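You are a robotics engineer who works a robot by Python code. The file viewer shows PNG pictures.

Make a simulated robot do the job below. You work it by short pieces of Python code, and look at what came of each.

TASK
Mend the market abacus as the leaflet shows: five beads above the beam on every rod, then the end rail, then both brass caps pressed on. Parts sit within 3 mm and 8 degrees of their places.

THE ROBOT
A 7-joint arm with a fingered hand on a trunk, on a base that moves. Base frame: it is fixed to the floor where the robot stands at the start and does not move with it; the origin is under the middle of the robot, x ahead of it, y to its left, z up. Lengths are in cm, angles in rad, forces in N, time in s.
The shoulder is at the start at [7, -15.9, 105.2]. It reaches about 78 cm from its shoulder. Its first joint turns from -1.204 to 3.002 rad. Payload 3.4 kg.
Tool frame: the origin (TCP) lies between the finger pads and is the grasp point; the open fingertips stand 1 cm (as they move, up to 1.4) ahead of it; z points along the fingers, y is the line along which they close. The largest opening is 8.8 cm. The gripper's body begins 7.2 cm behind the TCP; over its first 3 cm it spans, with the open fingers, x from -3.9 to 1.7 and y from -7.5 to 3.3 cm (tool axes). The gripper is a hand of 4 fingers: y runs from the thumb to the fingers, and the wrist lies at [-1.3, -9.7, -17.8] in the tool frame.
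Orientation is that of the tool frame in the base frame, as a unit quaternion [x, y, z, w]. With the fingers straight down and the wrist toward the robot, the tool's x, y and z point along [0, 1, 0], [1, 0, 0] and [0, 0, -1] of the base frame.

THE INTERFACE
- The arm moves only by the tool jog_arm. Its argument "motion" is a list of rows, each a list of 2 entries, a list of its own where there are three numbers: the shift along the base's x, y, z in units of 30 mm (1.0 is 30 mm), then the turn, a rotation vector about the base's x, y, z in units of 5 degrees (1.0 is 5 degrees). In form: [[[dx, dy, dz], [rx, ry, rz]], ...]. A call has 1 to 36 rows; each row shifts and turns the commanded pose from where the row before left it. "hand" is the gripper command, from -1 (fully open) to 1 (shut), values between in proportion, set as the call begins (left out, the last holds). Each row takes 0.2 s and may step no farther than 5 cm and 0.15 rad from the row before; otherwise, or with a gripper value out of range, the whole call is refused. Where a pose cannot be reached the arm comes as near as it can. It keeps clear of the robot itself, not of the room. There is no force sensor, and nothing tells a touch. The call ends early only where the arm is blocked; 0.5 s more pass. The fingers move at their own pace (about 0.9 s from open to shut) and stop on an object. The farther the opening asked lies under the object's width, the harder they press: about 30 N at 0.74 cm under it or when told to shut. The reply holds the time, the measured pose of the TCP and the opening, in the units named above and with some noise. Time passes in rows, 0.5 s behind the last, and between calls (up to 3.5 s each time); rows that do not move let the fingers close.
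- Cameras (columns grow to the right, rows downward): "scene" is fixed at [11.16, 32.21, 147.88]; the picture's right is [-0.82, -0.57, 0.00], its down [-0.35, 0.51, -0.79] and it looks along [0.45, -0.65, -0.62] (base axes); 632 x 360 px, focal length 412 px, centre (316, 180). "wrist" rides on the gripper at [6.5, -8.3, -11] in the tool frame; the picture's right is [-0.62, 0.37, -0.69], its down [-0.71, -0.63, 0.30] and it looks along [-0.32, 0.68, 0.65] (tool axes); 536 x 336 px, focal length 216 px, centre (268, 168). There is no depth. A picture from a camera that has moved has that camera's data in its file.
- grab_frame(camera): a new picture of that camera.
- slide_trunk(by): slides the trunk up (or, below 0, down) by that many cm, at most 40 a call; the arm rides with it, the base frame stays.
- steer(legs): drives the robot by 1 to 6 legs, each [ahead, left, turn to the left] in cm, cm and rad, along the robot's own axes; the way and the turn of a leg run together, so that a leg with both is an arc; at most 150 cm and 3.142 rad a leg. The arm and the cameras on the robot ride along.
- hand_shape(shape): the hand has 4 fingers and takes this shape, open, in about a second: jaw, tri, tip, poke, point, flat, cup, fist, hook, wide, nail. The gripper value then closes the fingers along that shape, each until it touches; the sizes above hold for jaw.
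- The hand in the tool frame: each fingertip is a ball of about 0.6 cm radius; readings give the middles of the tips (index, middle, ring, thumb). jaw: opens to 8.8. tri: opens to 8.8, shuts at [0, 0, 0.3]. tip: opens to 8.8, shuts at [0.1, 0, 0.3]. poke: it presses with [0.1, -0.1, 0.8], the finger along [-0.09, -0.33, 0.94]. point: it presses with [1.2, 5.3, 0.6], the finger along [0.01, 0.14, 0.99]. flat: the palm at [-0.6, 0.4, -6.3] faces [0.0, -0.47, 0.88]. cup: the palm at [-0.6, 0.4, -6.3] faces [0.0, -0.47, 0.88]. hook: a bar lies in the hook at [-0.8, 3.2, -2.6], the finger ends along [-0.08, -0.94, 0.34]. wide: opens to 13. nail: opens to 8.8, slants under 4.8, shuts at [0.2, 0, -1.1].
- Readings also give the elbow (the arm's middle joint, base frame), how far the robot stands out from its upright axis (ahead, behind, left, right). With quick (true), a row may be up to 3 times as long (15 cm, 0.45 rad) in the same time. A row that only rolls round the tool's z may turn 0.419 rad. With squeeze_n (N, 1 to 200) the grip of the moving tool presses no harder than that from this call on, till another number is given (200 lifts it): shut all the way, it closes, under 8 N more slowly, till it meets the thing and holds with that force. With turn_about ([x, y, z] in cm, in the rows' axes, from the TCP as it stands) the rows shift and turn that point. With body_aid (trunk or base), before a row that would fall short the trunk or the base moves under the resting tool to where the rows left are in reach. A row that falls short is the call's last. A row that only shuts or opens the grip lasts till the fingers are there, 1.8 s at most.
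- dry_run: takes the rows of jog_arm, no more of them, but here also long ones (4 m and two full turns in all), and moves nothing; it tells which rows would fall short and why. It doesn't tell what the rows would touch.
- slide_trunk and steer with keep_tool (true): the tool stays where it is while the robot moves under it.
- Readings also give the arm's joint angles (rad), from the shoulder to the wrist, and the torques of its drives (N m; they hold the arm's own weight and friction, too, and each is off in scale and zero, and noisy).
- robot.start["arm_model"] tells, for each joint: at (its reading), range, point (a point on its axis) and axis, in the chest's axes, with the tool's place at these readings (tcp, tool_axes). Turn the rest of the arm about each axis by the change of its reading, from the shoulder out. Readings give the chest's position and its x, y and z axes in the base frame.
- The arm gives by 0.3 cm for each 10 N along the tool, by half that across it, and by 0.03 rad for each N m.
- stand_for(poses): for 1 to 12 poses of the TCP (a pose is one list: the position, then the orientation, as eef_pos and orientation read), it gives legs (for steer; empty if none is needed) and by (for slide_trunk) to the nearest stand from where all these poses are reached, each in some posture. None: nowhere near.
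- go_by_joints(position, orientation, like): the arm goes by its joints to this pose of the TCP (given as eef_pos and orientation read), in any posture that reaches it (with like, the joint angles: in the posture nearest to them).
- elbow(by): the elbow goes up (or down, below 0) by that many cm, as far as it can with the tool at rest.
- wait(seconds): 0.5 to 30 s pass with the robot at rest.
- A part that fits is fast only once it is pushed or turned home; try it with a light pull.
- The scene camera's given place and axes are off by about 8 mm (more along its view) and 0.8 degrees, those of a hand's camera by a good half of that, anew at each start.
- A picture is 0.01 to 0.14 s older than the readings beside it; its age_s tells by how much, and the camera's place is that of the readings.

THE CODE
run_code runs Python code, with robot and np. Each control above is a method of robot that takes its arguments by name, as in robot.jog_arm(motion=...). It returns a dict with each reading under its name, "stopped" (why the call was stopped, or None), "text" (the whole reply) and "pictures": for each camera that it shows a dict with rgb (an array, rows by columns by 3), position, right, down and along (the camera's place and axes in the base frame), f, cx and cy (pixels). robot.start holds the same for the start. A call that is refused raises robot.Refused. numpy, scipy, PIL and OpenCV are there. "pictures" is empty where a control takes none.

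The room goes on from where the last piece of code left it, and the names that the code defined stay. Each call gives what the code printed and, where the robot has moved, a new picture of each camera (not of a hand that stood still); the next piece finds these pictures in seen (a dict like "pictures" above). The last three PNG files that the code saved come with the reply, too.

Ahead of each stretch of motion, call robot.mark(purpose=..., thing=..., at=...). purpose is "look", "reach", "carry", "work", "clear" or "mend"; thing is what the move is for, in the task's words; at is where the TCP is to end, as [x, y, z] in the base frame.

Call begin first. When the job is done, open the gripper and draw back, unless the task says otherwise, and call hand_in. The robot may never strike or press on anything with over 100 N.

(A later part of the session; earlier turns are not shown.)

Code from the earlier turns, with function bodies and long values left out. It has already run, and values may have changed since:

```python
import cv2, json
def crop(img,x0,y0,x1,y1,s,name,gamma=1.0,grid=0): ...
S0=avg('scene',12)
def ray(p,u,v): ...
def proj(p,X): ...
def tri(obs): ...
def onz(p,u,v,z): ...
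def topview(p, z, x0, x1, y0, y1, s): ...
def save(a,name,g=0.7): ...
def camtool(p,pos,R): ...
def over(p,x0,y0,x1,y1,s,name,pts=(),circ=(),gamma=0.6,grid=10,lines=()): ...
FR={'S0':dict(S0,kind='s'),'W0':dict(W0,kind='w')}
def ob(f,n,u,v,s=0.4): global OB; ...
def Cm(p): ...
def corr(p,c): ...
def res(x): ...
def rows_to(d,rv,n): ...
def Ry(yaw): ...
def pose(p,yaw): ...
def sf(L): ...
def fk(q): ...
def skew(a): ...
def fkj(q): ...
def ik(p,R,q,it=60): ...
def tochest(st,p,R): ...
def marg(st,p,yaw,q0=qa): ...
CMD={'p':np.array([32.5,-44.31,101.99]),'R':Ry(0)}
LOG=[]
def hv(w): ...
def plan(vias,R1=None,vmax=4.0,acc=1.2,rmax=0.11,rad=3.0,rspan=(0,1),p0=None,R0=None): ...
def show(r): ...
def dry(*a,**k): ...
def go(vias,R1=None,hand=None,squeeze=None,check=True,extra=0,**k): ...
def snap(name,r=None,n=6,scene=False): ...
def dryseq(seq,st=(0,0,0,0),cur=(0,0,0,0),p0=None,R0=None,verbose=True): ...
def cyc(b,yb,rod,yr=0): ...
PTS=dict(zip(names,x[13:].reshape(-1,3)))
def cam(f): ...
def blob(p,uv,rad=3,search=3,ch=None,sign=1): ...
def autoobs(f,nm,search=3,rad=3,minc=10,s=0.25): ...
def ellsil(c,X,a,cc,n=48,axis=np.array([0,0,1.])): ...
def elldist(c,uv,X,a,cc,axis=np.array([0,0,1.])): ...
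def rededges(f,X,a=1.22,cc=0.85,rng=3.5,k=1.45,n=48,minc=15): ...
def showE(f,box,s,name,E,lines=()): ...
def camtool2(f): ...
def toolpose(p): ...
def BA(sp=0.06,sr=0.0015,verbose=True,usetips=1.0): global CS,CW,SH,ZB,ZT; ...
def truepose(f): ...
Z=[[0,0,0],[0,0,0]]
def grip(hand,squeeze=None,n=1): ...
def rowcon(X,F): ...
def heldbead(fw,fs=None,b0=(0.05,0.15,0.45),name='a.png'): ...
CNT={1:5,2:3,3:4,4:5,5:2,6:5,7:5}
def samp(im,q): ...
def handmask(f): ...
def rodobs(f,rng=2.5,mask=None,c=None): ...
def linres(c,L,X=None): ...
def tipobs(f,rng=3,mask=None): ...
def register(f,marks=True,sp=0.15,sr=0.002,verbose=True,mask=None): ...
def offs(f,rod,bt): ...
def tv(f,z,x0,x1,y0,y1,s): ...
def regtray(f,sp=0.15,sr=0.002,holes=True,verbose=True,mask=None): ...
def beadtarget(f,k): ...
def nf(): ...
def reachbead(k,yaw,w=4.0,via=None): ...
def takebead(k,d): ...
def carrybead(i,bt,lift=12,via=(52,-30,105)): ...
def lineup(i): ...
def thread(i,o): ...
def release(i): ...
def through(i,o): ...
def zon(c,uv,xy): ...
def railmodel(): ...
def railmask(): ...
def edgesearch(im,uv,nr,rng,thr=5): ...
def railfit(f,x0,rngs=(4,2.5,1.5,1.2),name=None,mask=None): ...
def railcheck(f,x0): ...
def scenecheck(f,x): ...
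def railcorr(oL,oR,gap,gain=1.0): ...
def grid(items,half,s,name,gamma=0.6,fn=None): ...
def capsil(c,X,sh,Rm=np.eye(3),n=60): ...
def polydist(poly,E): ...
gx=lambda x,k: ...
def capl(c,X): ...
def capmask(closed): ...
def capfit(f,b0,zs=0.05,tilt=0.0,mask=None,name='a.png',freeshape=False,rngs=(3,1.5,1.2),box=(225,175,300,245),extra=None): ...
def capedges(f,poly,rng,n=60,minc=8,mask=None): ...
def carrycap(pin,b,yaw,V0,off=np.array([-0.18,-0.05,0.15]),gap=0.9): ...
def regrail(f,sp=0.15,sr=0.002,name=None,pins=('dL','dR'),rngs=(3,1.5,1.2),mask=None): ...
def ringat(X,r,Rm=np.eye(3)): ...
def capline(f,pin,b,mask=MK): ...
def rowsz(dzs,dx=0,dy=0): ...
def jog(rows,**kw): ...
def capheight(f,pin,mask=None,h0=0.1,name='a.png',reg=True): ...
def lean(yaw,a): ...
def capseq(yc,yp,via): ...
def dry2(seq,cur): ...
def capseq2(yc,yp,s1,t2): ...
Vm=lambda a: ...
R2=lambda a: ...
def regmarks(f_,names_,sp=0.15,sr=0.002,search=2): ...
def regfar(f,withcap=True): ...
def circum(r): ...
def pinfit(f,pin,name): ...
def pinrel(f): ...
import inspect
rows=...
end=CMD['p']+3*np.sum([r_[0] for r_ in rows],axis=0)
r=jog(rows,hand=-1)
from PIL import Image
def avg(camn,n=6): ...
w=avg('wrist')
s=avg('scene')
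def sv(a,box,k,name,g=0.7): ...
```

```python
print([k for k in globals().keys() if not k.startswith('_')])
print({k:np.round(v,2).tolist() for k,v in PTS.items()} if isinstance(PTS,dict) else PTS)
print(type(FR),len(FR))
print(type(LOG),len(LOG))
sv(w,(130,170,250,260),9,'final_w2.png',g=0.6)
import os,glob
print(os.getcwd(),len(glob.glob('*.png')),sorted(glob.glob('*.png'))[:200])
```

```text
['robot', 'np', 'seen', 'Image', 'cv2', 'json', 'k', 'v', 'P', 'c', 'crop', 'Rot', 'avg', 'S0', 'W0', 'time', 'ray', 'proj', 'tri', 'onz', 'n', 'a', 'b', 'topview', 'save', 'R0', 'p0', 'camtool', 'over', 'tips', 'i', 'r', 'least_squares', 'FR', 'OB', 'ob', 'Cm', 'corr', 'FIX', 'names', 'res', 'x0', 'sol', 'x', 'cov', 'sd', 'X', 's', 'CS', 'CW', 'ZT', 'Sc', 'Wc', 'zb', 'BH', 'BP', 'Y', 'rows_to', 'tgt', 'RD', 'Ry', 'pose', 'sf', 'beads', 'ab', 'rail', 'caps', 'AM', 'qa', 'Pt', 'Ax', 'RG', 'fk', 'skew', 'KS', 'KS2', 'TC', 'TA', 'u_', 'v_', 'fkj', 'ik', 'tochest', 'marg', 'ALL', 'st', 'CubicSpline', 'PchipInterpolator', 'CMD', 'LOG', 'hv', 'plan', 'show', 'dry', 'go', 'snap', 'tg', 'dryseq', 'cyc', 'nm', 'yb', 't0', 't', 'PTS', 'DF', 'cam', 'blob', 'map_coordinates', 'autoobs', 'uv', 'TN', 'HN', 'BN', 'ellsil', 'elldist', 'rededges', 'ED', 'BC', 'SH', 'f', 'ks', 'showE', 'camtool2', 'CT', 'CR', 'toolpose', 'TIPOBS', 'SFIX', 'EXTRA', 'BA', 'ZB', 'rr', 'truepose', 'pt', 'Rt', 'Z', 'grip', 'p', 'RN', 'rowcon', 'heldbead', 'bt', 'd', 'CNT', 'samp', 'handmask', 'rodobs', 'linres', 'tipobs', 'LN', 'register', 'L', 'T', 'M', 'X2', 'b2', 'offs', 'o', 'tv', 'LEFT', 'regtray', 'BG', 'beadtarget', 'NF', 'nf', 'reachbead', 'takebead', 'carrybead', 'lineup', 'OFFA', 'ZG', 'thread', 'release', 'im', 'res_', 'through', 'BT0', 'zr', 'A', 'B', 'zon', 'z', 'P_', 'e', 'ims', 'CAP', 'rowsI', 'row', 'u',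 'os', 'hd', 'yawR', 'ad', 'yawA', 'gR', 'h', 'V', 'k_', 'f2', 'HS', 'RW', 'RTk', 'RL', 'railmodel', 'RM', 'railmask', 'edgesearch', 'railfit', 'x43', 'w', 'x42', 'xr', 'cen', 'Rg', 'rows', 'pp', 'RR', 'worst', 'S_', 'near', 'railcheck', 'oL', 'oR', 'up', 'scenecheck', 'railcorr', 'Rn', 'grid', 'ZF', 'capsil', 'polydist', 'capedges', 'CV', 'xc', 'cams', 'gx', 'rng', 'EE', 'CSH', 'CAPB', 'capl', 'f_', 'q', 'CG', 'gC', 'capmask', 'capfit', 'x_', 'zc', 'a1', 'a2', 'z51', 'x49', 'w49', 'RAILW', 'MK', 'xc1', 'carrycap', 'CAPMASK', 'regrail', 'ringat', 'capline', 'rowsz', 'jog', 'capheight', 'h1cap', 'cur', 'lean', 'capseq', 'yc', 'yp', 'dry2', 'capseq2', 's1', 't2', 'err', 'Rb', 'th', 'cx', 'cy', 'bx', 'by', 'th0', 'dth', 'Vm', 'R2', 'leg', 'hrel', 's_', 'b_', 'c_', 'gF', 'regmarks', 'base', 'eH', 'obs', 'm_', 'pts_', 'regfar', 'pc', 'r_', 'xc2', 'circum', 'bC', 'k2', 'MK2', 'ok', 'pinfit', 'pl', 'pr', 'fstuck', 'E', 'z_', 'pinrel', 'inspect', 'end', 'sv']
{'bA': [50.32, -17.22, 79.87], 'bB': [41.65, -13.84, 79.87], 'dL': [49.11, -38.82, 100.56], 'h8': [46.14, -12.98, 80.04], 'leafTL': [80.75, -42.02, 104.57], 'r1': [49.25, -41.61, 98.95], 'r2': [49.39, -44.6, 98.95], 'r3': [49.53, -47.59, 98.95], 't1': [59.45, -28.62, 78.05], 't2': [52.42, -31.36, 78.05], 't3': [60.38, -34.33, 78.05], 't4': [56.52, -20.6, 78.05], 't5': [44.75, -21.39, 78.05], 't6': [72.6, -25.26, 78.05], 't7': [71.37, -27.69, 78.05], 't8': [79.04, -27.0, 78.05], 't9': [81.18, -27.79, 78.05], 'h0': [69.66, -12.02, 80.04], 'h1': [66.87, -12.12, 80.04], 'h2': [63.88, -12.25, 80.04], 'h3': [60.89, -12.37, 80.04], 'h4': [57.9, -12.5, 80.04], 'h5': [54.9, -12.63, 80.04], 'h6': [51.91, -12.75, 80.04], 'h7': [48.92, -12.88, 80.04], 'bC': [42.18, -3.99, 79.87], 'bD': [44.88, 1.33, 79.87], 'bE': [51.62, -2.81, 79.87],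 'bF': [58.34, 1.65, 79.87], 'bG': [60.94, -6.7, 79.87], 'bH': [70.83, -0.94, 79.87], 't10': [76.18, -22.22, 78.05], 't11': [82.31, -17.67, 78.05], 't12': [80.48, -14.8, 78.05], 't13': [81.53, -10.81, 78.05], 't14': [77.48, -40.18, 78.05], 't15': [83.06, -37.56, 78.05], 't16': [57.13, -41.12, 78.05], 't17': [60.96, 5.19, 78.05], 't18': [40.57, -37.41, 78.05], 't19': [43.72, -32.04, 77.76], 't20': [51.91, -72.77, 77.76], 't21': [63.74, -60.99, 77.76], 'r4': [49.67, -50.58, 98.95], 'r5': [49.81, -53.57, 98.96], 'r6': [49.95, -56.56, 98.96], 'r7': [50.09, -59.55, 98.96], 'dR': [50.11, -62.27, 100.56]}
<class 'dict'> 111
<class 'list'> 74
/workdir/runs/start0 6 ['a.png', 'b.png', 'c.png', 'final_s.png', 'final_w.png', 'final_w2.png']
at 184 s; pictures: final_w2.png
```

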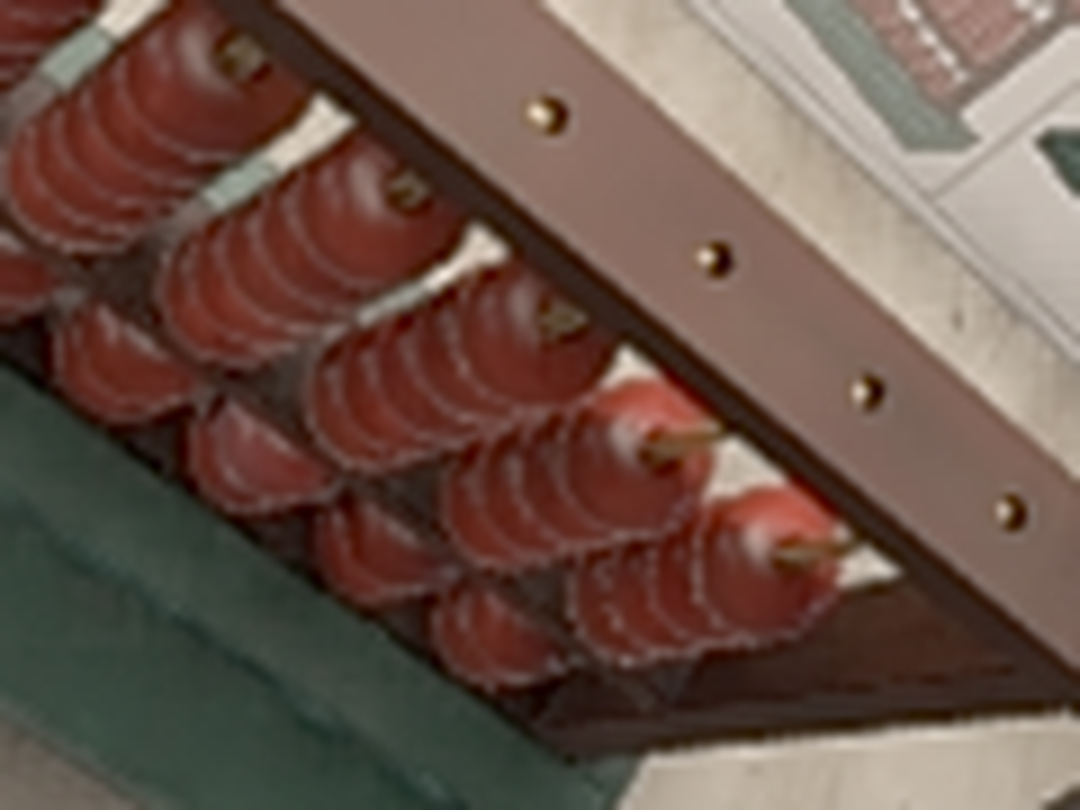

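```python
import types,linecache
fs={k:v for k,v in globals().items() if isinstance(v,types.FunctionType)}
okk=0
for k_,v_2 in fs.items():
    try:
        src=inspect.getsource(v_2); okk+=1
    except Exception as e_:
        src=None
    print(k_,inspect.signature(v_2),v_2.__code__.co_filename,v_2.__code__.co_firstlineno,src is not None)
print(okk)
for i_,l_ in enumerate(LOG):
    if isinstance(l_,dict):
        print(i_,l_.get('time'),l_.get('eef_pos'),l_.get('orientation'),l_.get('width'),l_.get('shape'),l_.get('robot x, y, heading'),l_.get('chest position'),l_.get('joint angles'))
    else: print(i_,str(l_)[:300])
```

```text
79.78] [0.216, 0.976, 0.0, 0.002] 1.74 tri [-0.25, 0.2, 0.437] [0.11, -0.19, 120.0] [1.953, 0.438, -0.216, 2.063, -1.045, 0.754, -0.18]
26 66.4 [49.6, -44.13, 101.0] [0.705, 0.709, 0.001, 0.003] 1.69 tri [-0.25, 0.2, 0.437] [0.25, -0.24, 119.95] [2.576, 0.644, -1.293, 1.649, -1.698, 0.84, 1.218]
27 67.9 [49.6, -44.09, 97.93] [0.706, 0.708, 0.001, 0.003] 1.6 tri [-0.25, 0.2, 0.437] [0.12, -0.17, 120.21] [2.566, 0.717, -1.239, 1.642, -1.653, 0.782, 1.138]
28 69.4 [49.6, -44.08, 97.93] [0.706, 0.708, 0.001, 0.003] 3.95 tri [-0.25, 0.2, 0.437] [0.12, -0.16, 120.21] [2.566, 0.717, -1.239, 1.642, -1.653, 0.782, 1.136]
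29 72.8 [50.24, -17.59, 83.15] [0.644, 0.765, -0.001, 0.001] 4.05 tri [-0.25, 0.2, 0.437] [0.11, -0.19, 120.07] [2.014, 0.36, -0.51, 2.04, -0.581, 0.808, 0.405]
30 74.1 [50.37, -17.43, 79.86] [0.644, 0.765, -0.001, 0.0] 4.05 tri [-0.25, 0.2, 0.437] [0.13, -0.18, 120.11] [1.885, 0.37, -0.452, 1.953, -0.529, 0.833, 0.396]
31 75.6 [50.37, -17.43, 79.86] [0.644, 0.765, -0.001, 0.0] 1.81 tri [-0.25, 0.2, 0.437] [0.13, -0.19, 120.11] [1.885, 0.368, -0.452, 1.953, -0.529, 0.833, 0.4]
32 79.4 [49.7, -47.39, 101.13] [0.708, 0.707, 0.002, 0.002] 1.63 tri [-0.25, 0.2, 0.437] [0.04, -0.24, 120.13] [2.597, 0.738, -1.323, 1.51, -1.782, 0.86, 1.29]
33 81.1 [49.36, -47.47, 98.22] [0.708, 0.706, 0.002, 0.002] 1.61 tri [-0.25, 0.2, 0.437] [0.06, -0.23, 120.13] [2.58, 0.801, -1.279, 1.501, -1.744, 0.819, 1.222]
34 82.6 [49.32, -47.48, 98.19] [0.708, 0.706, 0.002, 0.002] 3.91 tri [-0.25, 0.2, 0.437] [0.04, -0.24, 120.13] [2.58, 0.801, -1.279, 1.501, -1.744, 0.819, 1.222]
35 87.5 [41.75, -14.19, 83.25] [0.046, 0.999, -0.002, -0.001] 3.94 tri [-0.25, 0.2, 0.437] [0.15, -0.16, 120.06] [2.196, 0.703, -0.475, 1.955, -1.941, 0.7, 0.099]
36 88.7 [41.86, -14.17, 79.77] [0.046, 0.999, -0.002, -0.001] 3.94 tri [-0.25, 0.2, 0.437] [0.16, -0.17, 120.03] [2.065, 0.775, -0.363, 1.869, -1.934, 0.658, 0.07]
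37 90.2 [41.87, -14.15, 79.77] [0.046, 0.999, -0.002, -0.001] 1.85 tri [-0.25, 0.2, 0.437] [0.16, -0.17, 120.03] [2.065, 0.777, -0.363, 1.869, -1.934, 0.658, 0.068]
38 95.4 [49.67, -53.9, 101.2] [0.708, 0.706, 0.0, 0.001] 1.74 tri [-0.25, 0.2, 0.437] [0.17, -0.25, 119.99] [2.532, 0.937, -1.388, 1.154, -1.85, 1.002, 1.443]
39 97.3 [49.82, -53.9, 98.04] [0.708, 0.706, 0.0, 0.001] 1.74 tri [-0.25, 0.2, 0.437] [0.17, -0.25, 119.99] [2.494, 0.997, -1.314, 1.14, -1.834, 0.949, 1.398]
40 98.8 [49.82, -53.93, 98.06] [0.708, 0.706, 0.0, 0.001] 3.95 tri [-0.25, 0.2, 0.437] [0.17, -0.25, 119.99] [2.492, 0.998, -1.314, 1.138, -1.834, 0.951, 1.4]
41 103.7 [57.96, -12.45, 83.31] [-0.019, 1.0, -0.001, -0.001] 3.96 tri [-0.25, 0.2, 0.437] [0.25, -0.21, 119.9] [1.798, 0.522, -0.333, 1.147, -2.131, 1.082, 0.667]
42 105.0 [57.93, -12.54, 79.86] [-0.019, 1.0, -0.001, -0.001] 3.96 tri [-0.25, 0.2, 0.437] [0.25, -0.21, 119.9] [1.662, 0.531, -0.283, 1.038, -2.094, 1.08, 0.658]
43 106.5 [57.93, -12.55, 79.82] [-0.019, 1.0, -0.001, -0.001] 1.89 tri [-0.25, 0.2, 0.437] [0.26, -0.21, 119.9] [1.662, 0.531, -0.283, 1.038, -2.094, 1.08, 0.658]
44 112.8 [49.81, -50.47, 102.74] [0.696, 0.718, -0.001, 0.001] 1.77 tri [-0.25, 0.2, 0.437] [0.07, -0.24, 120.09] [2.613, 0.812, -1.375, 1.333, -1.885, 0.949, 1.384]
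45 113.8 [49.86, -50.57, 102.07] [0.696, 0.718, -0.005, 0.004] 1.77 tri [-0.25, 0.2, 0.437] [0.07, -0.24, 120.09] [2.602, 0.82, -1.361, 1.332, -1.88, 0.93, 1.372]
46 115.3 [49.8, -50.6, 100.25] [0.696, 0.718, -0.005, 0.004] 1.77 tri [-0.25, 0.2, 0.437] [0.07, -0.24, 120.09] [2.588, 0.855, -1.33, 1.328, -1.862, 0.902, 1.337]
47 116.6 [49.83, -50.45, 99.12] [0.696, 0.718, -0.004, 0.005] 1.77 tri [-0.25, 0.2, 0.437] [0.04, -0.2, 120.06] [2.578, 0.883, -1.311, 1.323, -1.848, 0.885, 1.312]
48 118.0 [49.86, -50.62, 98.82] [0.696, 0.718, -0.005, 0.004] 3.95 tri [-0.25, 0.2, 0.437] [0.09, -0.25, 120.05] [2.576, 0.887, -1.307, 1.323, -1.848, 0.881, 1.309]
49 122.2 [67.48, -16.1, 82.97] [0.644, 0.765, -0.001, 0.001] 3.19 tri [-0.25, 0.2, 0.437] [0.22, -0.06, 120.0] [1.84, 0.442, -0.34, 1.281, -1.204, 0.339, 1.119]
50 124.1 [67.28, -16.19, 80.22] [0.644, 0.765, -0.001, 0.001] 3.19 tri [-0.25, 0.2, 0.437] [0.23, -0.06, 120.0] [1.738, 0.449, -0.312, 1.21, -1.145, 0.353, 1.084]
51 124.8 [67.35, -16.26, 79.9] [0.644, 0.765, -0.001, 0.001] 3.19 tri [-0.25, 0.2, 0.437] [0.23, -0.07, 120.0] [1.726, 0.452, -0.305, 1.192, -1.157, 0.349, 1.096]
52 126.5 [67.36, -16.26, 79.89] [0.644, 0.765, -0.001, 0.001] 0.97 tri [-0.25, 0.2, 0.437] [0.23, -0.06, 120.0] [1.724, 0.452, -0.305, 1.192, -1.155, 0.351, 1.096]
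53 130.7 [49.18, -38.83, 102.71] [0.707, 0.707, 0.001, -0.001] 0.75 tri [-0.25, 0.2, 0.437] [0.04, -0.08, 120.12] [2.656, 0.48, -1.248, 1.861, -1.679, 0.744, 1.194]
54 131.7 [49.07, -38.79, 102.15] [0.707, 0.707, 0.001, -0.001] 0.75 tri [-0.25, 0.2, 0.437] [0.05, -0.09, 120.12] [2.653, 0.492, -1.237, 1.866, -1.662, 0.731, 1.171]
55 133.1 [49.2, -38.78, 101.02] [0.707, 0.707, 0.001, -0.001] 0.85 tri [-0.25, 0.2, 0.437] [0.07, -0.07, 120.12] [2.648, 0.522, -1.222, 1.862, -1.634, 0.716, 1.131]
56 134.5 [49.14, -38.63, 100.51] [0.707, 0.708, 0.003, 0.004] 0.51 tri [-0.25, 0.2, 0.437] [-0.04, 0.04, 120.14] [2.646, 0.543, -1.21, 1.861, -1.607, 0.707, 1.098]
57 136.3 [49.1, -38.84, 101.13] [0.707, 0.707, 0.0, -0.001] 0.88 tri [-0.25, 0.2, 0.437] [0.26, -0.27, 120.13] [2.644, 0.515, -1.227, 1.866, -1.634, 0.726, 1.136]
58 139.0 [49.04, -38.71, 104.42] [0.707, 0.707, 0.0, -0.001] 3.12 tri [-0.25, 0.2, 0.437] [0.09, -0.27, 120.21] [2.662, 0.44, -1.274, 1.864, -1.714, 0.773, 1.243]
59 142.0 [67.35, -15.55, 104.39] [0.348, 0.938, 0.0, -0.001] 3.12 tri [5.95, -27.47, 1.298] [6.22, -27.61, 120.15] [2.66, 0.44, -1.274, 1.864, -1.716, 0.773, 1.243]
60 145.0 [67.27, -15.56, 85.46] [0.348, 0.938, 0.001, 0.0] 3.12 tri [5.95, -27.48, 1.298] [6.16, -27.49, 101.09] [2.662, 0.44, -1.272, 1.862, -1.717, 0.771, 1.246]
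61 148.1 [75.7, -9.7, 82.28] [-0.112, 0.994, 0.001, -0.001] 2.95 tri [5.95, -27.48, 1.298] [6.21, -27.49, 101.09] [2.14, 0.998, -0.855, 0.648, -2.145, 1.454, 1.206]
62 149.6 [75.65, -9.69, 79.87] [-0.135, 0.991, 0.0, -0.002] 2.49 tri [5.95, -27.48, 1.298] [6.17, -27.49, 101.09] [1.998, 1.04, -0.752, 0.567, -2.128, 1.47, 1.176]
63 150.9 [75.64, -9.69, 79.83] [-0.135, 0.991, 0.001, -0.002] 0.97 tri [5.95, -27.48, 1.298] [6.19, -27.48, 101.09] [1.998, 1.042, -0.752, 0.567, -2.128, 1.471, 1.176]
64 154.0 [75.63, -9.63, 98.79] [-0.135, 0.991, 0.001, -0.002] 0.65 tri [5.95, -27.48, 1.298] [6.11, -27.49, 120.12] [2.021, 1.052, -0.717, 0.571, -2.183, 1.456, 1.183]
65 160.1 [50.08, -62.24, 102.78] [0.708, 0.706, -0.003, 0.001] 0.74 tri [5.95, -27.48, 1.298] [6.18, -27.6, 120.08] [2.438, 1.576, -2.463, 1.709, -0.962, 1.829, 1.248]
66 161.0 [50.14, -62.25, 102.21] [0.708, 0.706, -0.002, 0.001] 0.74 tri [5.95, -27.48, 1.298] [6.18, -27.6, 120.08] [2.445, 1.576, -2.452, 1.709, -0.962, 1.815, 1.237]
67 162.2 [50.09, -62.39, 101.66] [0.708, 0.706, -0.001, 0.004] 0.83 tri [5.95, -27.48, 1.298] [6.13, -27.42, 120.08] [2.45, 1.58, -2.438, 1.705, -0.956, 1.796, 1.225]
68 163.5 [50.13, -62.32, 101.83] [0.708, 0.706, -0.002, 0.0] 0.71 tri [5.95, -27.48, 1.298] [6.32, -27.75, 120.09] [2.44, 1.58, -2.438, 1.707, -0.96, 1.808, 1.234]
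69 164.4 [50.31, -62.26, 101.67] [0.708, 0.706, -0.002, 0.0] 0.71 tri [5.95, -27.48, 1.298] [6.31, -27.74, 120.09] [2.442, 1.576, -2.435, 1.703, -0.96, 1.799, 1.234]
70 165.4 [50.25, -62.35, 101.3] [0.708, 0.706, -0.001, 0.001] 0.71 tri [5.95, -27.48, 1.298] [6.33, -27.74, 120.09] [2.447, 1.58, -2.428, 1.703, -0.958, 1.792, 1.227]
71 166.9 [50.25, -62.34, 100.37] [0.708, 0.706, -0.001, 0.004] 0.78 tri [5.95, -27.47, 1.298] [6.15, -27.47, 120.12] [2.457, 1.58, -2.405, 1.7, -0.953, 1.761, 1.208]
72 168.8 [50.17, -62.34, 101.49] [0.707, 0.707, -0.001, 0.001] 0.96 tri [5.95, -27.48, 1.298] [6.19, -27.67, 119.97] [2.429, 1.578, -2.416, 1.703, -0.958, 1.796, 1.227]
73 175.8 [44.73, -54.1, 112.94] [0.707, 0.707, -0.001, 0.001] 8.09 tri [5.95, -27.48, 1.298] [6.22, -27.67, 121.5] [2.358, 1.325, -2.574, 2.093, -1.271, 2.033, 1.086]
at 184 s; pictures: none, as the robot has not moved
```

```python
out=[]
for k_,v_2 in fs.items():
    try:
        src=inspect.getsource(v_2)
    except Exception as e_:
        src=None
    out.append(f"{k_}{inspect.signature(v_2)}"[:110]+('' if src is None else ' SRC'))
print('; '.join(out))
print(fs['go'].__code__.co_filename)
```

```text
crop(img, x0, y0, x1, y1, s, name, gamma=1.0, grid=0) SRC; avg(camn, n=6) SRC; ray(p, u, v) SRC; proj(p, X) SRC; tri(obs) SRC; onz(p, u, v, z) SRC; topview(p, z, x0, x1, y0, y1, s) SRC; save(a, name, g=0.7) SRC; camtool(p, pos, R) SRC; over(p, x0, y0, x1, y1, s, name, pts=(), circ=(), gamma=0.6, grid=10, lines=()) SRC; least_squares(fun, x0, jac='2-point', bounds=(-inf, inf), method='trf', ftol=1e-08, xtol=1e-08, gtol=1e-08, x_ SRC; ob(f, n, u, v, s=0.4) SRC; Cm(p) SRC; corr(p, c) SRC; res(x) SRC; rows_to(d, rv, n) SRC; Ry(yaw) SRC; pose(p, yaw) SRC; sf(L) SRC; fk(q) SRC; skew(a) SRC; fkj(q) SRC; ik(p, R, q, it=60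) SRC; tochest(st, p, R) SRC; marg(st, p, yaw, q0=array([ 2.671, -0.024, -1.327,  1.963, -1.928,  1.204,  1.325])) SRC; hv(w) SRC; plan(vias, R1=None, vmax=4.0, acc=1.2, rmax=0.11, rad=3.0, rspan=(0, 1), p0=None, R0=None) SRC; show(r) SRC; dry(*a, **k) SRC; go(vias, R1=None, hand=None, squeeze=None, check=True, extra=0, **k) SRC; snap(name, r=None, n=6, scene=False) SRC; dryseq(seq, st=(0, 0, 0, 0), cur=(0, 0, 0, 0), p0=None, R0=None, verbose=True) SRC; cyc(b, yb, rod, yr=0) SRC; cam(f) SRC; blob(p, uv, rad=3, search=3, ch=None, sign=1) SRC; map_coordinates(input, coordinates, output=None, order=3, mode='constant', cval=0.0, prefilter=True) SRC; autoobs(f, nm, search=3, rad=3, minc=10, s=0.25) SRC; ellsil(c, X, a, cc, n=48, axis=array([0., 0., 1.])) SRC; elldist(c, uv, X, a, cc, axis=array([0., 0., 1.])) SRC; rededges(f, X, a=1.22, cc=0.85, rng=3.5, k=1.45, n=48, minc=15) SRC; showE(f, box, s, name, E, lines=()) SRC; camtool2(f) SRC; toolpose(p) SRC; BA(sp=0.06, sr=0.0015, verbose=True, usetips=1.0) SRC; truepose(f) SRC; grip(hand, squeeze=None, n=1) SRC; rowcon(X, F) SRC; heldbead(fw, fs=None, b0=(0.05, 0.15, 0.45), name='a.png') SRC; samp(im, q) SRC; handmask(f) SRC; rodobs(f, rng=2.5, mask=None, c=None) SRC; linres(c, L, X=None) SRC; tipobs(f, rng=3, mask=None) SRC; register(f, marks=True, sp=0.15, sr=0.002, verbose=True, mask=None) SRC; offs(f, rod, bt) SRC; tv(f, z, x0, x1, y0, y1, s) SRC; regtray(f, sp=0.15, sr=0.002, holes=True, verbose=True, mask=None) SRC; beadtarget(f, k) SRC; nf() SRC; reachbead(k, yaw, w=4.0, via=None) SRC; takebead(k, d) SRC; carrybead(i, bt, lift=12, via=(52, -30, 105)) SRC; lineup(i) SRC; thread(i, o) SRC; release(i) SRC; through(i, o) SRC; zon(c, uv, xy) SRC; railmodel() SRC; railmask() SRC; edgesearch(im, uv, nr, rng, thr=5) SRC; railfit(f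, x0, rngs=(4, 2.5, 1.5, 1.2), name=None, mask=None) SRC; railcheck(f, x0) SRC; scenecheck(f, x) SRC; railcorr(oL, oR, gap, gain=1.0) SRC; grid(items, half, s, name, gamma=0.6, fn=None) SRC; capsil(c, X, sh, Rm=array([[1., 0., 0.],
       [0., 1., 0.],
       [0., 0., 1.]]), n=60) SRC; polydist(poly, E) SRC; capedges(f, poly, rng, n=60, minc=8, mask=None) SRC; gx(x, k) SRC; capl(c, X) SRC; capmask(closed) SRC; capfit(f, b0, zs=0.05, tilt=0.0, mask=None, name='a.png', freeshape=False, rngs=(3, 1.5, 1.2), box=(225, 175,  SRC; w49(P_) SRC; carrycap(pin, b, yaw, V0, off=array([-0.18, -0.05,  0.15]), gap=0.9) SRC; regrail(f, sp=0.15, sr=0.002, name=None, pins=('dL', 'dR'), rngs=(3, 1.5, 1.2), mask=None) SRC; ringat(X, r, Rm=array([[1., 0., 0.],
       [0., 1., 0.],
       [0., 0., 1.]])) SRC; capline(f, pin, b, mask=array([[0, 0, 0, ..., 0, 0, 0],
       [0, 0, 0, ..., 0, 0, 0],
       [0, 0, 0, ...,  SRC; rowsz(dzs, dx=0, dy=0) SRC; jog(rows, **kw) SRC; capheight(f, pin, mask=None, h0=0.1, name='a.png', reg=True) SRC; lean(yaw, a) SRC; capseq(yc, yp, via) SRC; dry2(seq, cur) SRC; capseq2(yc, yp, s1, t2) SRC; Vm(a) SRC; R2(a) SRC; regmarks(f_, names_, sp=0.15, sr=0.002, search=2) SRC; regfar(f, withcap=True) SRC; circum(r) SRC; pinfit(f, pin, name) SRC; pinrel(f) SRC; sv(a, box, k, name, g=0.7) SRC
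code10
at 184 s; pictures: none, as the robot has not moved
```

```python
for i_,l_ in enumerate(LOG[:27]):
    print(i_,l_.get('time'),l_.get('eef_pos'),l_.get('orientation'),l_.get('width'),l_.get('shape'),l_.get('chest position'),l_.get('joint angles'))
print()
for i_ in list(range(52,59))+list(range(63,74)):
    l_=LOG[i_]
    print(i_,l_.get('eef_pos'),l_.get('width'),l_.get('joint torques'),l_.get('fingertips'))
```

```text
0 3.9 [48.31, -26.23, 116.89] [0.536, 0.844, 0.0, -0.001] 8.78 jaw [0.09, -0.11, 120.1] [2.674, -0.024, -1.328, 1.958, -1.934, 1.206, 1.332]
1 4.8 [48.26, -26.28, 116.91] [0.536, 0.844, 0.0, -0.001] 8.61 tri [0.06, -0.15, 120.1] [2.674, -0.024, -1.328, 1.96, -1.932, 1.206, 1.332]
2 8.9 [60.75, -6.61, 85.08] [0.573, 0.82, 0.002, 0.0] 3.83 tri [0.12, -0.08, 120.1] [1.883, -0.044, -0.572, 1.681, -0.831, 0.663, 1.025]
3 10.5 [60.63, -6.89, 79.85] [0.573, 0.82, 0.001, 0.0] 3.83 tri [0.11, -0.11, 119.77] [1.721, -0.023, -0.564, 1.567, -0.721, 0.679, 0.976]
4 12.0 [60.64, -6.9, 79.86] [0.573, 0.82, 0.002, 0.0] 1.86 tri [0.11, -0.11, 119.77] [1.721, -0.023, -0.564, 1.567, -0.721, 0.679, 0.974]
5 16.4 [49.53, -43.99, 104.05] [0.707, 0.707, 0.0, 0.002] 1.86 tri [0.11, -0.23, 120.02] [2.423, 0.543, -1.382, 1.653, -1.606, 1.025, 1.283]
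6 18.5 [49.93, -53.55, 101.97] [0.707, 0.707, 0.0, 0.002] 1.86 tri [0.1, -0.26, 120.02] [2.356, 0.894, -1.419, 1.169, -1.67, 1.115, 1.422]
7 19.4 [49.82, -53.65, 100.53] [0.707, 0.707, -0.001, 0.002] 1.86 tri [0.11, -0.27, 120.03] [2.339, 0.923, -1.388, 1.157, -1.663, 1.094, 1.405]
8 20.9 [49.95, -53.75, 98.11] [0.707, 0.707, -0.001, 0.002] 1.94 tri [0.04, -0.22, 120.15] [2.321, 0.97, -1.314, 1.141, -1.674, 1.038, 1.375]
9 22.3 [49.92, -53.85, 98.0] [0.707, 0.707, 0.0, 0.002] 3.93 tri [0.08, -0.25, 120.15] [2.321, 0.972, -1.314, 1.14, -1.672, 1.038, 1.375]
10 26.6 [51.55, -3.21, 83.06] [0.463, 0.887, 0.001, 0.0] 4.0 tri [0.19, -0.04, 120.03] [1.941, -0.049, -0.421, 1.962, -0.691, 0.834, 0.545]
11 28.4 [51.48, -3.36, 79.77] [0.463, 0.887, 0.001, 0.0] 4.0 tri [0.18, -0.04, 120.03] [1.827, -0.028, -0.403, 1.881, -0.632, 0.852, 0.506]
12 30.5 [51.44, -3.37, 79.79] [0.463, 0.887, 0.001, 0.0] 1.93 tri [0.18, -0.04, 120.03] [1.827, -0.03, -0.403, 1.883, -0.632, 0.853, 0.506]
13 34.8 [49.14, -44.97, 101.11] [0.707, 0.708, -0.001, 0.0] 1.89 tri [0.21, -0.19, 120.1] [2.531, 0.648, -1.319, 1.627, -1.676, 0.89, 1.229]
14 35.8 [49.24, -44.66, 100.56] [0.707, 0.707, -0.002, 0.001] 1.9 tri [0.21, -0.19, 120.1] [2.525, 0.658, -1.302, 1.634, -1.662, 0.874, 1.208]
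15 37.2 [49.43, -44.63, 98.1] [0.707, 0.708, -0.002, 0.001] 1.8 tri [0.22, -0.2, 120.1] [2.505, 0.707, -1.255, 1.628, -1.62, 0.838, 1.148]
16 38.7 [49.42, -44.62, 98.09] [0.707, 0.708, -0.001, 0.0] 3.91 tri [0.21, -0.19, 120.1] [2.505, 0.707, -1.255, 1.628, -1.62, 0.836, 1.148]
17 42.8 [58.15, 1.02, 83.15] [0.688, 0.726, -0.002, 0.001] 3.91 tri [0.13, -0.02, 120.14] [1.895, -0.253, -0.393, 1.723, -0.251, 0.372, 0.883]
18 44.1 [57.96, 1.44, 79.61] [0.688, 0.726, -0.002, 0.001] 3.91 tri [0.23, -0.14, 120.28] [1.772, -0.25, -0.4, 1.627, -0.152, 0.386, 0.822]
19 45.6 [57.95, 1.44, 79.6] [0.688, 0.726, -0.002, 0.001] 1.68 tri [0.23, -0.15, 120.28] [1.772, -0.25, -0.4, 1.627, -0.15, 0.386, 0.822]
20 51.5 [49.88, -53.39, 101.01] [0.707, 0.707, -0.001, 0.001] 1.68 tri [0.13, -0.24, 120.08] [2.538, 0.927, -1.368, 1.178, -1.854, 0.976, 1.429]
21 53.1 [49.97, -53.33, 98.1] [0.707, 0.707, -0.001, 0.001] 1.7 tri [0.13, -0.25, 120.04] [2.532, 0.981, -1.307, 1.173, -1.861, 0.916, 1.389]
22 54.5 [49.98, -53.32, 98.09] [0.707, 0.707, -0.001, 0.001] 3.88 tri [0.13, -0.24, 120.04] [2.532, 0.983, -1.307, 1.173, -1.861, 0.915, 1.389]
23 59.4 [42.4, -4.21, 83.27] [0.216, 0.976, 0.001, 0.002] 3.92 tri [0.11, -0.19, 120.0] [2.1, 0.424, -0.271, 2.14, -1.105, 0.714, -0.119]
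24 60.7 [41.85, -4.37, 79.8] [0.216, 0.976, 0.001, 0.002] 3.92 tri [0.11, -0.19, 120.0] [1.953, 0.438, -0.216, 2.063, -1.045, 0.754, -0.18]
25 62.2 [41.84, -4.38, 79.78] [0.216, 0.976, 0.0, 0.002] 1.74 tri [0.11, -0.19, 120.0] [1.953, 0.438, -0.216, 2.063, -1.045, 0.754, -0.18]
26 66.4 [49.6, -44.13, 101.0] [0.705, 0.709, 0.001, 0.003] 1.69 tri [0.25, -0.24, 119.95] [2.576, 0.644, -1.293, 1.649, -1.698, 0.84, 1.218]

52 [67.36, -16.26, 79.89] 0.97 [15.74, -1.42, -0.16, -3.09, 0.2, 0.28, 0.02] [[0.75, 0.83, 0.3], [-0.8, 1.02, 0.34], [-2.1, -0.6, -4.93], [-0.01, -1.24, 0.2]]
53 [49.18, -38.83, 102.71] 0.75 [6.3, -9.9, -0.24, -3.71, 0.34, 0.2, 0.1] [[0.8, 0.79, 0.35], [-0.81, 0.92, 0.26], [-2.14, -0.37, -5.58], [0.02, -1.09, 0.25]]
54 [49.07, -38.79, 102.15] 0.75 [7.41, -9.08, -0.26, -3.13, 0.43, 0.15, 0.01] [[0.8, 0.79, 0.35], [-0.81, 0.92, 0.26], [-2.14, -0.37, -5.58], [0.02, -1.09, 0.25]]
55 [49.2, -38.78, 101.02] 0.85 [6.01, -8.96, -0.73, -3.27, 0.34, 0.04, -0.03] [[0.68, 0.87, 0.24], [-0.81, 0.92, 0.26], [-2.14, -0.37, -5.58], [-0.13, -1.05, 0.19]]
56 [49.14, -38.63, 100.51] 0.51 [3.53, -4.16, 0.02, -0.47, -0.49, -0.53, -0.06] [[0.87, 0.5, 0.25], [-0.78, 0.98, 0.34], [-2.14, -0.37, -5.58], [-0.5, -0.86, -0.01]]
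57 [49.1, -38.84, 101.13] 0.88 [7.31, -10.72, -1.65, -3.46, 0.24, -0.02, 0.01] [[0.8, 0.92, 0.36], [-0.71, 1.11, 0.27], [-2.15, -0.49, -5.01], [0.08, -1.25, 0.34]]
58 [49.04, -38.71, 104.42] 3.12 [6.34, -9.8, -0.9, -3.84, 0.22, 0.31, 0.08] [[0.69, 2.17, 0.4], [-0.69, 2.2, 0.38], [-2.13, -0.52, -4.71], [0.11, -2.3, 0.24]]
63 [75.64, -9.69, 79.83] 0.97 [8.76, -6.49, 0.11, -4.15, 0.56, -0.04, -0.01] [[0.79, 0.97, 0.37], [-0.78, 1.07, 0.34], [-2.11, -0.56, -4.92], [0.05, -1.03, 0.12]]
64 [75.63, -9.63, 98.79] 0.65 [9.61, -7.36, 0.08, -3.76, 0.38, 0.17, -0.01] [[0.82, 0.87, 0.39], [-0.73, 1.18, 0.26], [-2.1, -0.47, -5.51], [0.15, -1.09, 0.27]]
65 [50.08, -62.24, 102.78] 0.74 [-6.16, -10.06, -3.38, 0.08, 0.36, 0.13, 0.0] [[0.69, 0.88, 0.25], [-0.77, 1.06, 0.28], [-2.1, -0.47, -5.51], [-0.07, -1.14, 0.27]]
66 [50.14, -62.25, 102.21] 0.74 [-6.19, -9.29, -3.6, -0.45, 0.5, 0.12, 0.02] [[0.69, 0.88, 0.25], [-0.77, 1.06, 0.28], [-2.1, -0.47, -5.51], [-0.07, -1.14, 0.27]]
67 [50.09, -62.39, 101.66] 0.83 [-2.04, -6.91, -1.02, -0.28, -0.53, -0.3, -0.06] [[0.67, 0.87, 0.33], [-0.77, 1.06, 0.28], [-2.1, -0.47, -5.51], [-0.09, -1.12, 0.23]]
68 [50.13, -62.32, 101.83] 0.71 [-7.43, -9.0, -3.77, -0.37, 0.49, 0.26, 0.09] [[0.67, 0.87, 0.33], [-0.66, 0.94, 0.29], [-2.1, -0.47, -5.51], [-0.09, -1.12, 0.23]]
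69 [50.31, -62.26, 101.67] 0.71 [-6.24, -10.07, -3.66, -0.41, 0.46, 0.13, 0.02] [[0.67, 0.87, 0.33], [-0.66, 0.94, 0.29], [-2.1, -0.47, -5.51], [-0.09, -1.12, 0.23]]
70 [50.25, -62.35, 101.3] 0.71 [-6.07, -9.79, -3.58, 0.21, 0.22, 0.14, 0.03] [[0.63, 0.9, 0.26], [-0.66, 0.9, 0.3], [-2.1, -0.47, -5.51], [0.01, -1.07, 0.16]]
71 [50.25, -62.34, 100.37] 0.78 [-1.45, -5.77, -0.69, -0.34, -1.01, -0.48, -0.07] [[0.64, 0.73, 0.23], [-0.66, 1.0, 0.29], [-2.1, -0.47, -5.51], [0.01, -0.93, 0.22]]
72 [50.17, -62.34, 101.49] 0.96 [-6.51, -7.86, -3.51, -0.3, 0.13, 0.14, 0.06] [[0.63, 0.82, 0.18], [-0.66, 1.0, 0.29], [-2.18, -0.49, -5.02], [0.01, -0.93, 0.22]]
73 [44.73, -54.1, 112.94] 8.09 [-4.13, -7.15, -3.34, -1.41, 0.4, 0.26, 0.06] [[0.77, 4.89, 0.18], [-0.68, 5.06, 0.33], [-2.14, -0.58, -4.77], [0.03, -5.04, 0.08]]
at 184 s; pictures: none, as the robot has not moved
```

```python
def avg(camn,n=6):
    ps=[robot.grab_frame(camera=camn)['pictures'][camn] for _ in range(n)]
    p=dict(ps[0]);p['rgb']=np.mean([q['rgb'].astype(float) for q in ps],0)
    for k in('position','right','down','along'): p[k]=np.mean([np.array(q[k],float) for q in ps],0)
    return p
# my earlier definition of avg, for comparison
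ks_=sorted([k for k in linecache.cache if k.startswith('code')],key=lambda k:int(k[4:]))
print(ks_[:3],ks_[-3:],len(ks_))
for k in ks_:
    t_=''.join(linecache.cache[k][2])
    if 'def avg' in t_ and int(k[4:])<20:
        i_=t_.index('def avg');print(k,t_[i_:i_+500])
```

```text
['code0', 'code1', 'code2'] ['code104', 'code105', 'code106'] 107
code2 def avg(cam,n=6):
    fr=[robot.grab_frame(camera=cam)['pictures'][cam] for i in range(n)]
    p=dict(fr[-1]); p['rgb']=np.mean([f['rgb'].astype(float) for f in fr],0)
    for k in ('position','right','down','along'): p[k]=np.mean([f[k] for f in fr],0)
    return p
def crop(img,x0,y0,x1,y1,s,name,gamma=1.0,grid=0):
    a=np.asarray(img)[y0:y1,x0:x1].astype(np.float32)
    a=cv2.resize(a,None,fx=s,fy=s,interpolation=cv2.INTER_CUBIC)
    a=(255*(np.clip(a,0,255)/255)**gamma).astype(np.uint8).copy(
at 184 s; pictures: none, as the robot has not moved
```

```python
f=nf();snap(f,scene=True,n=8)
mk=np.zeros((336,536),np.uint8)
cv2.fillPoly(mk,[np.array([(212,305),(222,275),(275,245),(300,225),(305,190),(272,165),(280,145),(350,126),(375,126),(536,195),(536,336),(436,336),(402,250),(300,285),(235,312)])],1)
E,L=regrail(f,mask=mk,pins=())
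# height of the top bead of each stack
tops={}
for i in range(1,8):
    T=PTS['r%d'%i];best=[]
    for z in np.arange(91,98,0.05):
        X=np.r_[T[:2],z];c=cam(f);uv=proj(c,X+[0,0,0.93]);best.append((z,uv))
Ls=[]
for i in range(1,8):
    T=PTS['r%d'%i]
    Ls+= [[np.r_[T[:2],z]+[-0.15,0,0],np.r_[T[:2],z]+[0.15,0,0]] for z in (93,94,95,96,97)]
over(cam(f),70,120,240,260,7,'a.png',lines=Ls,gamma=0.6)
over(cam('S'+f[1:]),335,85,405,205,9,'b.png',lines=Ls,gamma=0.6)
print(list(FR.keys()))
crop(FR['S0']['rgb'] if 'S0' in FR else S0['rgb'],335,85,405,205,9,'c.png',0.6,10);
```

```text
W73 cam in tool [  7.369  -8.47  -11.051] vs cmd [  6.647  -8.058 -11.107]
W73 DF [-0.116 -0.086  0.012] [ 0.029 -0.035 -0.04 ] {'endL': (7, -0.04), 'endR': (6, -0.08), 'far': (51, -0.09), 'h1': (9, -0.16), 'h2': (10, -0.09), 'h3': (8, -0.06), 'h4': (7, 0.06), 'h5': (8, 0.03), 'h6': (10, 0.18), 'h7': (5, -0.66), 'near': (50, 0.13)} pin None marks {'t1': [0.1, -0.1], 't2': [-0.0, -0.1], 't4': [0.1, -0.0], 't6': [0.1, 0.2], 't7': [-0.1, -0.0], 't8': [0.1, 0.3], 't9': [-0.2, -0.0], 't10': [-0.1, -0.0], 't11': [-0.5, -0.1], 't14': [0.2, -0.0], 't15': [-0.0, 0.1]}
['S0', 'W0', 'W1', 'S1', 'W2', 'S2', 'W3', 'W4', 'W5', 'S5', 'W6', 'S6', 'W7', 'S7', 'W8', 'S8', 'W9', 'S9', 'W11', 'W12', 'W13', 'W14', 'S14', 'W15', 'S15', 'W16', 'S16', 'W17', 'W18', 'W19', 'W20', 'W21', 'S21', 'W22', 'S22', 'W23', 'W24', 'W25', 'W26', 'W27', 'S27', 'W28', 'S28', 'W29', 'W30', 'W31', 'W32', 'W33', 'S33', 'W34', 'S34', 'W35', 'W36', 'W37', 'W38', 'W39', 'S39', 'W40', 'S40', 'W41', 'W42', 'S42', 'W43', 'W44', 'S44', 'W45', 'S45', 'W46', 'S46', 'W47', 'S47', 'W48', 'S48', 'W49', 'S49', 'W50', 'S50', 'W51', 'W52', 'W53', 'S53', 'W54', 'S54', 'W55', 'S55', 'W56', 'S56', 'W57', 'S57', 'W58', 'S58', 'W59', 'S59', 'W60', 'S60',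 'W61', 'S61', 'W62', 'S62', 'W63', 'S63', 'W64', 'W65', 'S65', 'W66', 'W67', 'W68', 'W69', 'W70', 'W71', 'W72', 'W73', 'S73']
at 194 s; pictures: a.png, b.png, c.png
```

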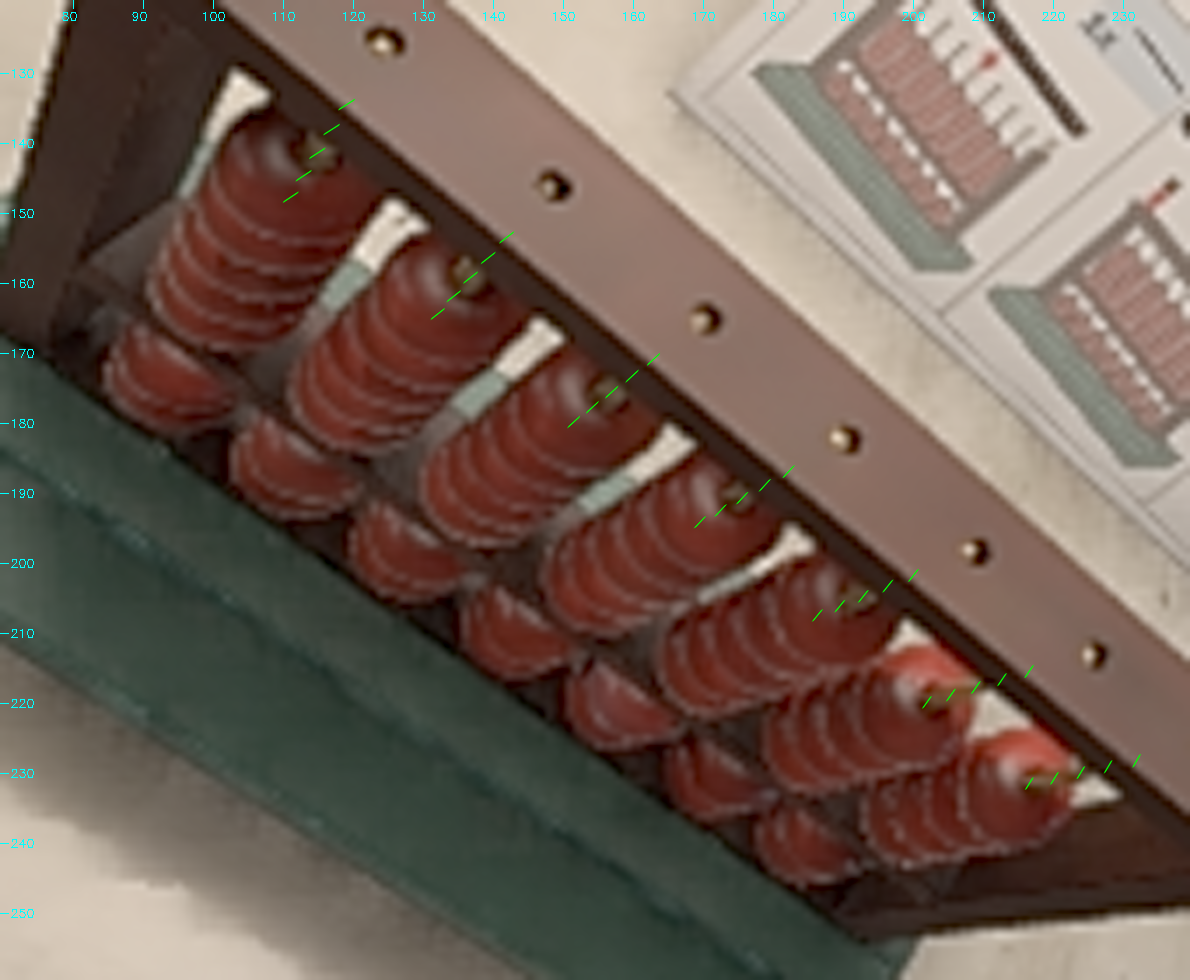

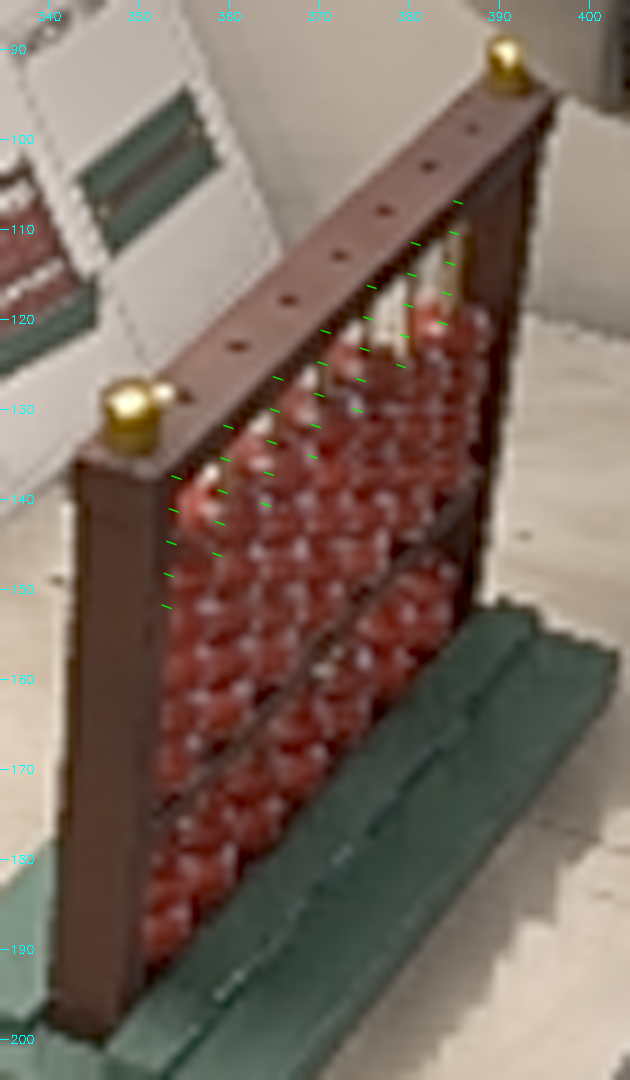

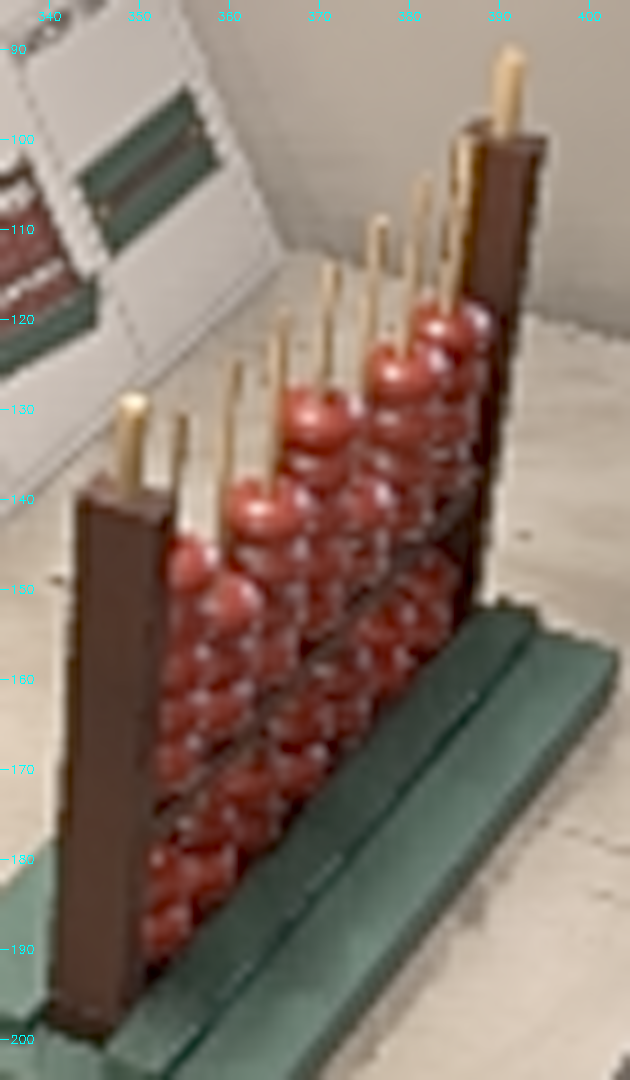

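```python
CNT[6]=4;CNT[7]=4
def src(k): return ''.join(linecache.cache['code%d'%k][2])
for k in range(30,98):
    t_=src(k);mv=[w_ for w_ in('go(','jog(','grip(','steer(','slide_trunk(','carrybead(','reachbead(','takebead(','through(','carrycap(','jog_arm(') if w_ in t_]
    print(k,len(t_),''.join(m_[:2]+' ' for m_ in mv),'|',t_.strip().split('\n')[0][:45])
```

```text
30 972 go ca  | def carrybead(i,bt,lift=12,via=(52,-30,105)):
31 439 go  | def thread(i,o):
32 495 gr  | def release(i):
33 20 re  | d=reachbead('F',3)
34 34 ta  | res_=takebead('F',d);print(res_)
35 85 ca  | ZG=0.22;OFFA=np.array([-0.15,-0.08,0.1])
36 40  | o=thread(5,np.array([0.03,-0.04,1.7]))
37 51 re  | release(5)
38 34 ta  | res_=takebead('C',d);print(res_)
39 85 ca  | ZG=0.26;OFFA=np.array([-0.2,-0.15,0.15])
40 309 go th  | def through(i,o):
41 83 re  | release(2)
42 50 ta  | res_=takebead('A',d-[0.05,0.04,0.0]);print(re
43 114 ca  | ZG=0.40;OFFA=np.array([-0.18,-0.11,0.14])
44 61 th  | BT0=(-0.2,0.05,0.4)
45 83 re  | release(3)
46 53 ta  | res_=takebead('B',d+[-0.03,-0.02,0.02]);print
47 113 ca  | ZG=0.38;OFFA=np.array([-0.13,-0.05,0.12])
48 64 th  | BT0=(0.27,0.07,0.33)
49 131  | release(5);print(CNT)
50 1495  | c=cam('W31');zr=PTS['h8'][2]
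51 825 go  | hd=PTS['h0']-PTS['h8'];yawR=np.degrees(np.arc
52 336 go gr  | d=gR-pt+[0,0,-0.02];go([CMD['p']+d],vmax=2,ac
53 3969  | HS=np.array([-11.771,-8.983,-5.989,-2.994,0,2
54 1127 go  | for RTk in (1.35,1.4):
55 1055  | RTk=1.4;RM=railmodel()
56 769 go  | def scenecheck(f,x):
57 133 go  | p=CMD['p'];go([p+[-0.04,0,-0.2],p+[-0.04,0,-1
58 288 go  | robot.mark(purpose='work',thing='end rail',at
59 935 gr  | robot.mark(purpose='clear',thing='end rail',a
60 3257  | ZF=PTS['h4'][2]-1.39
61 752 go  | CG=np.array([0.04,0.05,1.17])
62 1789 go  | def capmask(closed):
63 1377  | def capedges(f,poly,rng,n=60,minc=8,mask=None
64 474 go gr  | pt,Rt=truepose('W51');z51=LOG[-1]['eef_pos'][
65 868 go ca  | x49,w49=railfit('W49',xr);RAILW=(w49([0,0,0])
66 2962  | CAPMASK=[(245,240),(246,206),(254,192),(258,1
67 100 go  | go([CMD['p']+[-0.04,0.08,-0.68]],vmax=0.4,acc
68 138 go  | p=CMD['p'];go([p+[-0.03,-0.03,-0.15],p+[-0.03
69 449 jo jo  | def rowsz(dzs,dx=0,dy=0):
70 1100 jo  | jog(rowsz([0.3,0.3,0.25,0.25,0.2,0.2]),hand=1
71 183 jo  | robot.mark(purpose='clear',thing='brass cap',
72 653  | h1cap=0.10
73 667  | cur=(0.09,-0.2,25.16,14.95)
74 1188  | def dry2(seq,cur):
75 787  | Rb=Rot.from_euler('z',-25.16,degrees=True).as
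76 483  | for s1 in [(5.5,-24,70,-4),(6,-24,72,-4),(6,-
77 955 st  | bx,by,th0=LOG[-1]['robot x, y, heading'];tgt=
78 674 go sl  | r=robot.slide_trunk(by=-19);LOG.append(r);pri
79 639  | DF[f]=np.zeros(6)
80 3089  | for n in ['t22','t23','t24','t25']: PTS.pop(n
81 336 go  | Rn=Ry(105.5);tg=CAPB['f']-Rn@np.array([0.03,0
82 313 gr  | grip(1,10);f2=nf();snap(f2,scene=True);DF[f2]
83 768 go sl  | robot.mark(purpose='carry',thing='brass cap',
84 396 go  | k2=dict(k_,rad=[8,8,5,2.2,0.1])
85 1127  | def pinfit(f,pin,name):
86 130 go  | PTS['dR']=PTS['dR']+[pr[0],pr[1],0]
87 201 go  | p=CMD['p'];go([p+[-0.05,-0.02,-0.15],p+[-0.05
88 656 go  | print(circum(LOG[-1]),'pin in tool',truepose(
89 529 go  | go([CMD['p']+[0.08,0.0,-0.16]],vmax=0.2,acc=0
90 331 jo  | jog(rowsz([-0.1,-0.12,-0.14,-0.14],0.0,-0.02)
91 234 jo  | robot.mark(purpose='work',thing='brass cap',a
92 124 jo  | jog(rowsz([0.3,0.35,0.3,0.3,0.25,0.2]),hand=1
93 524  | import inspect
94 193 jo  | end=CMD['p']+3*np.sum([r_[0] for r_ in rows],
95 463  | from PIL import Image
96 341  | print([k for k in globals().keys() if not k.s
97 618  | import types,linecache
at 194 s; pictures: none, as the robot has not moved
```

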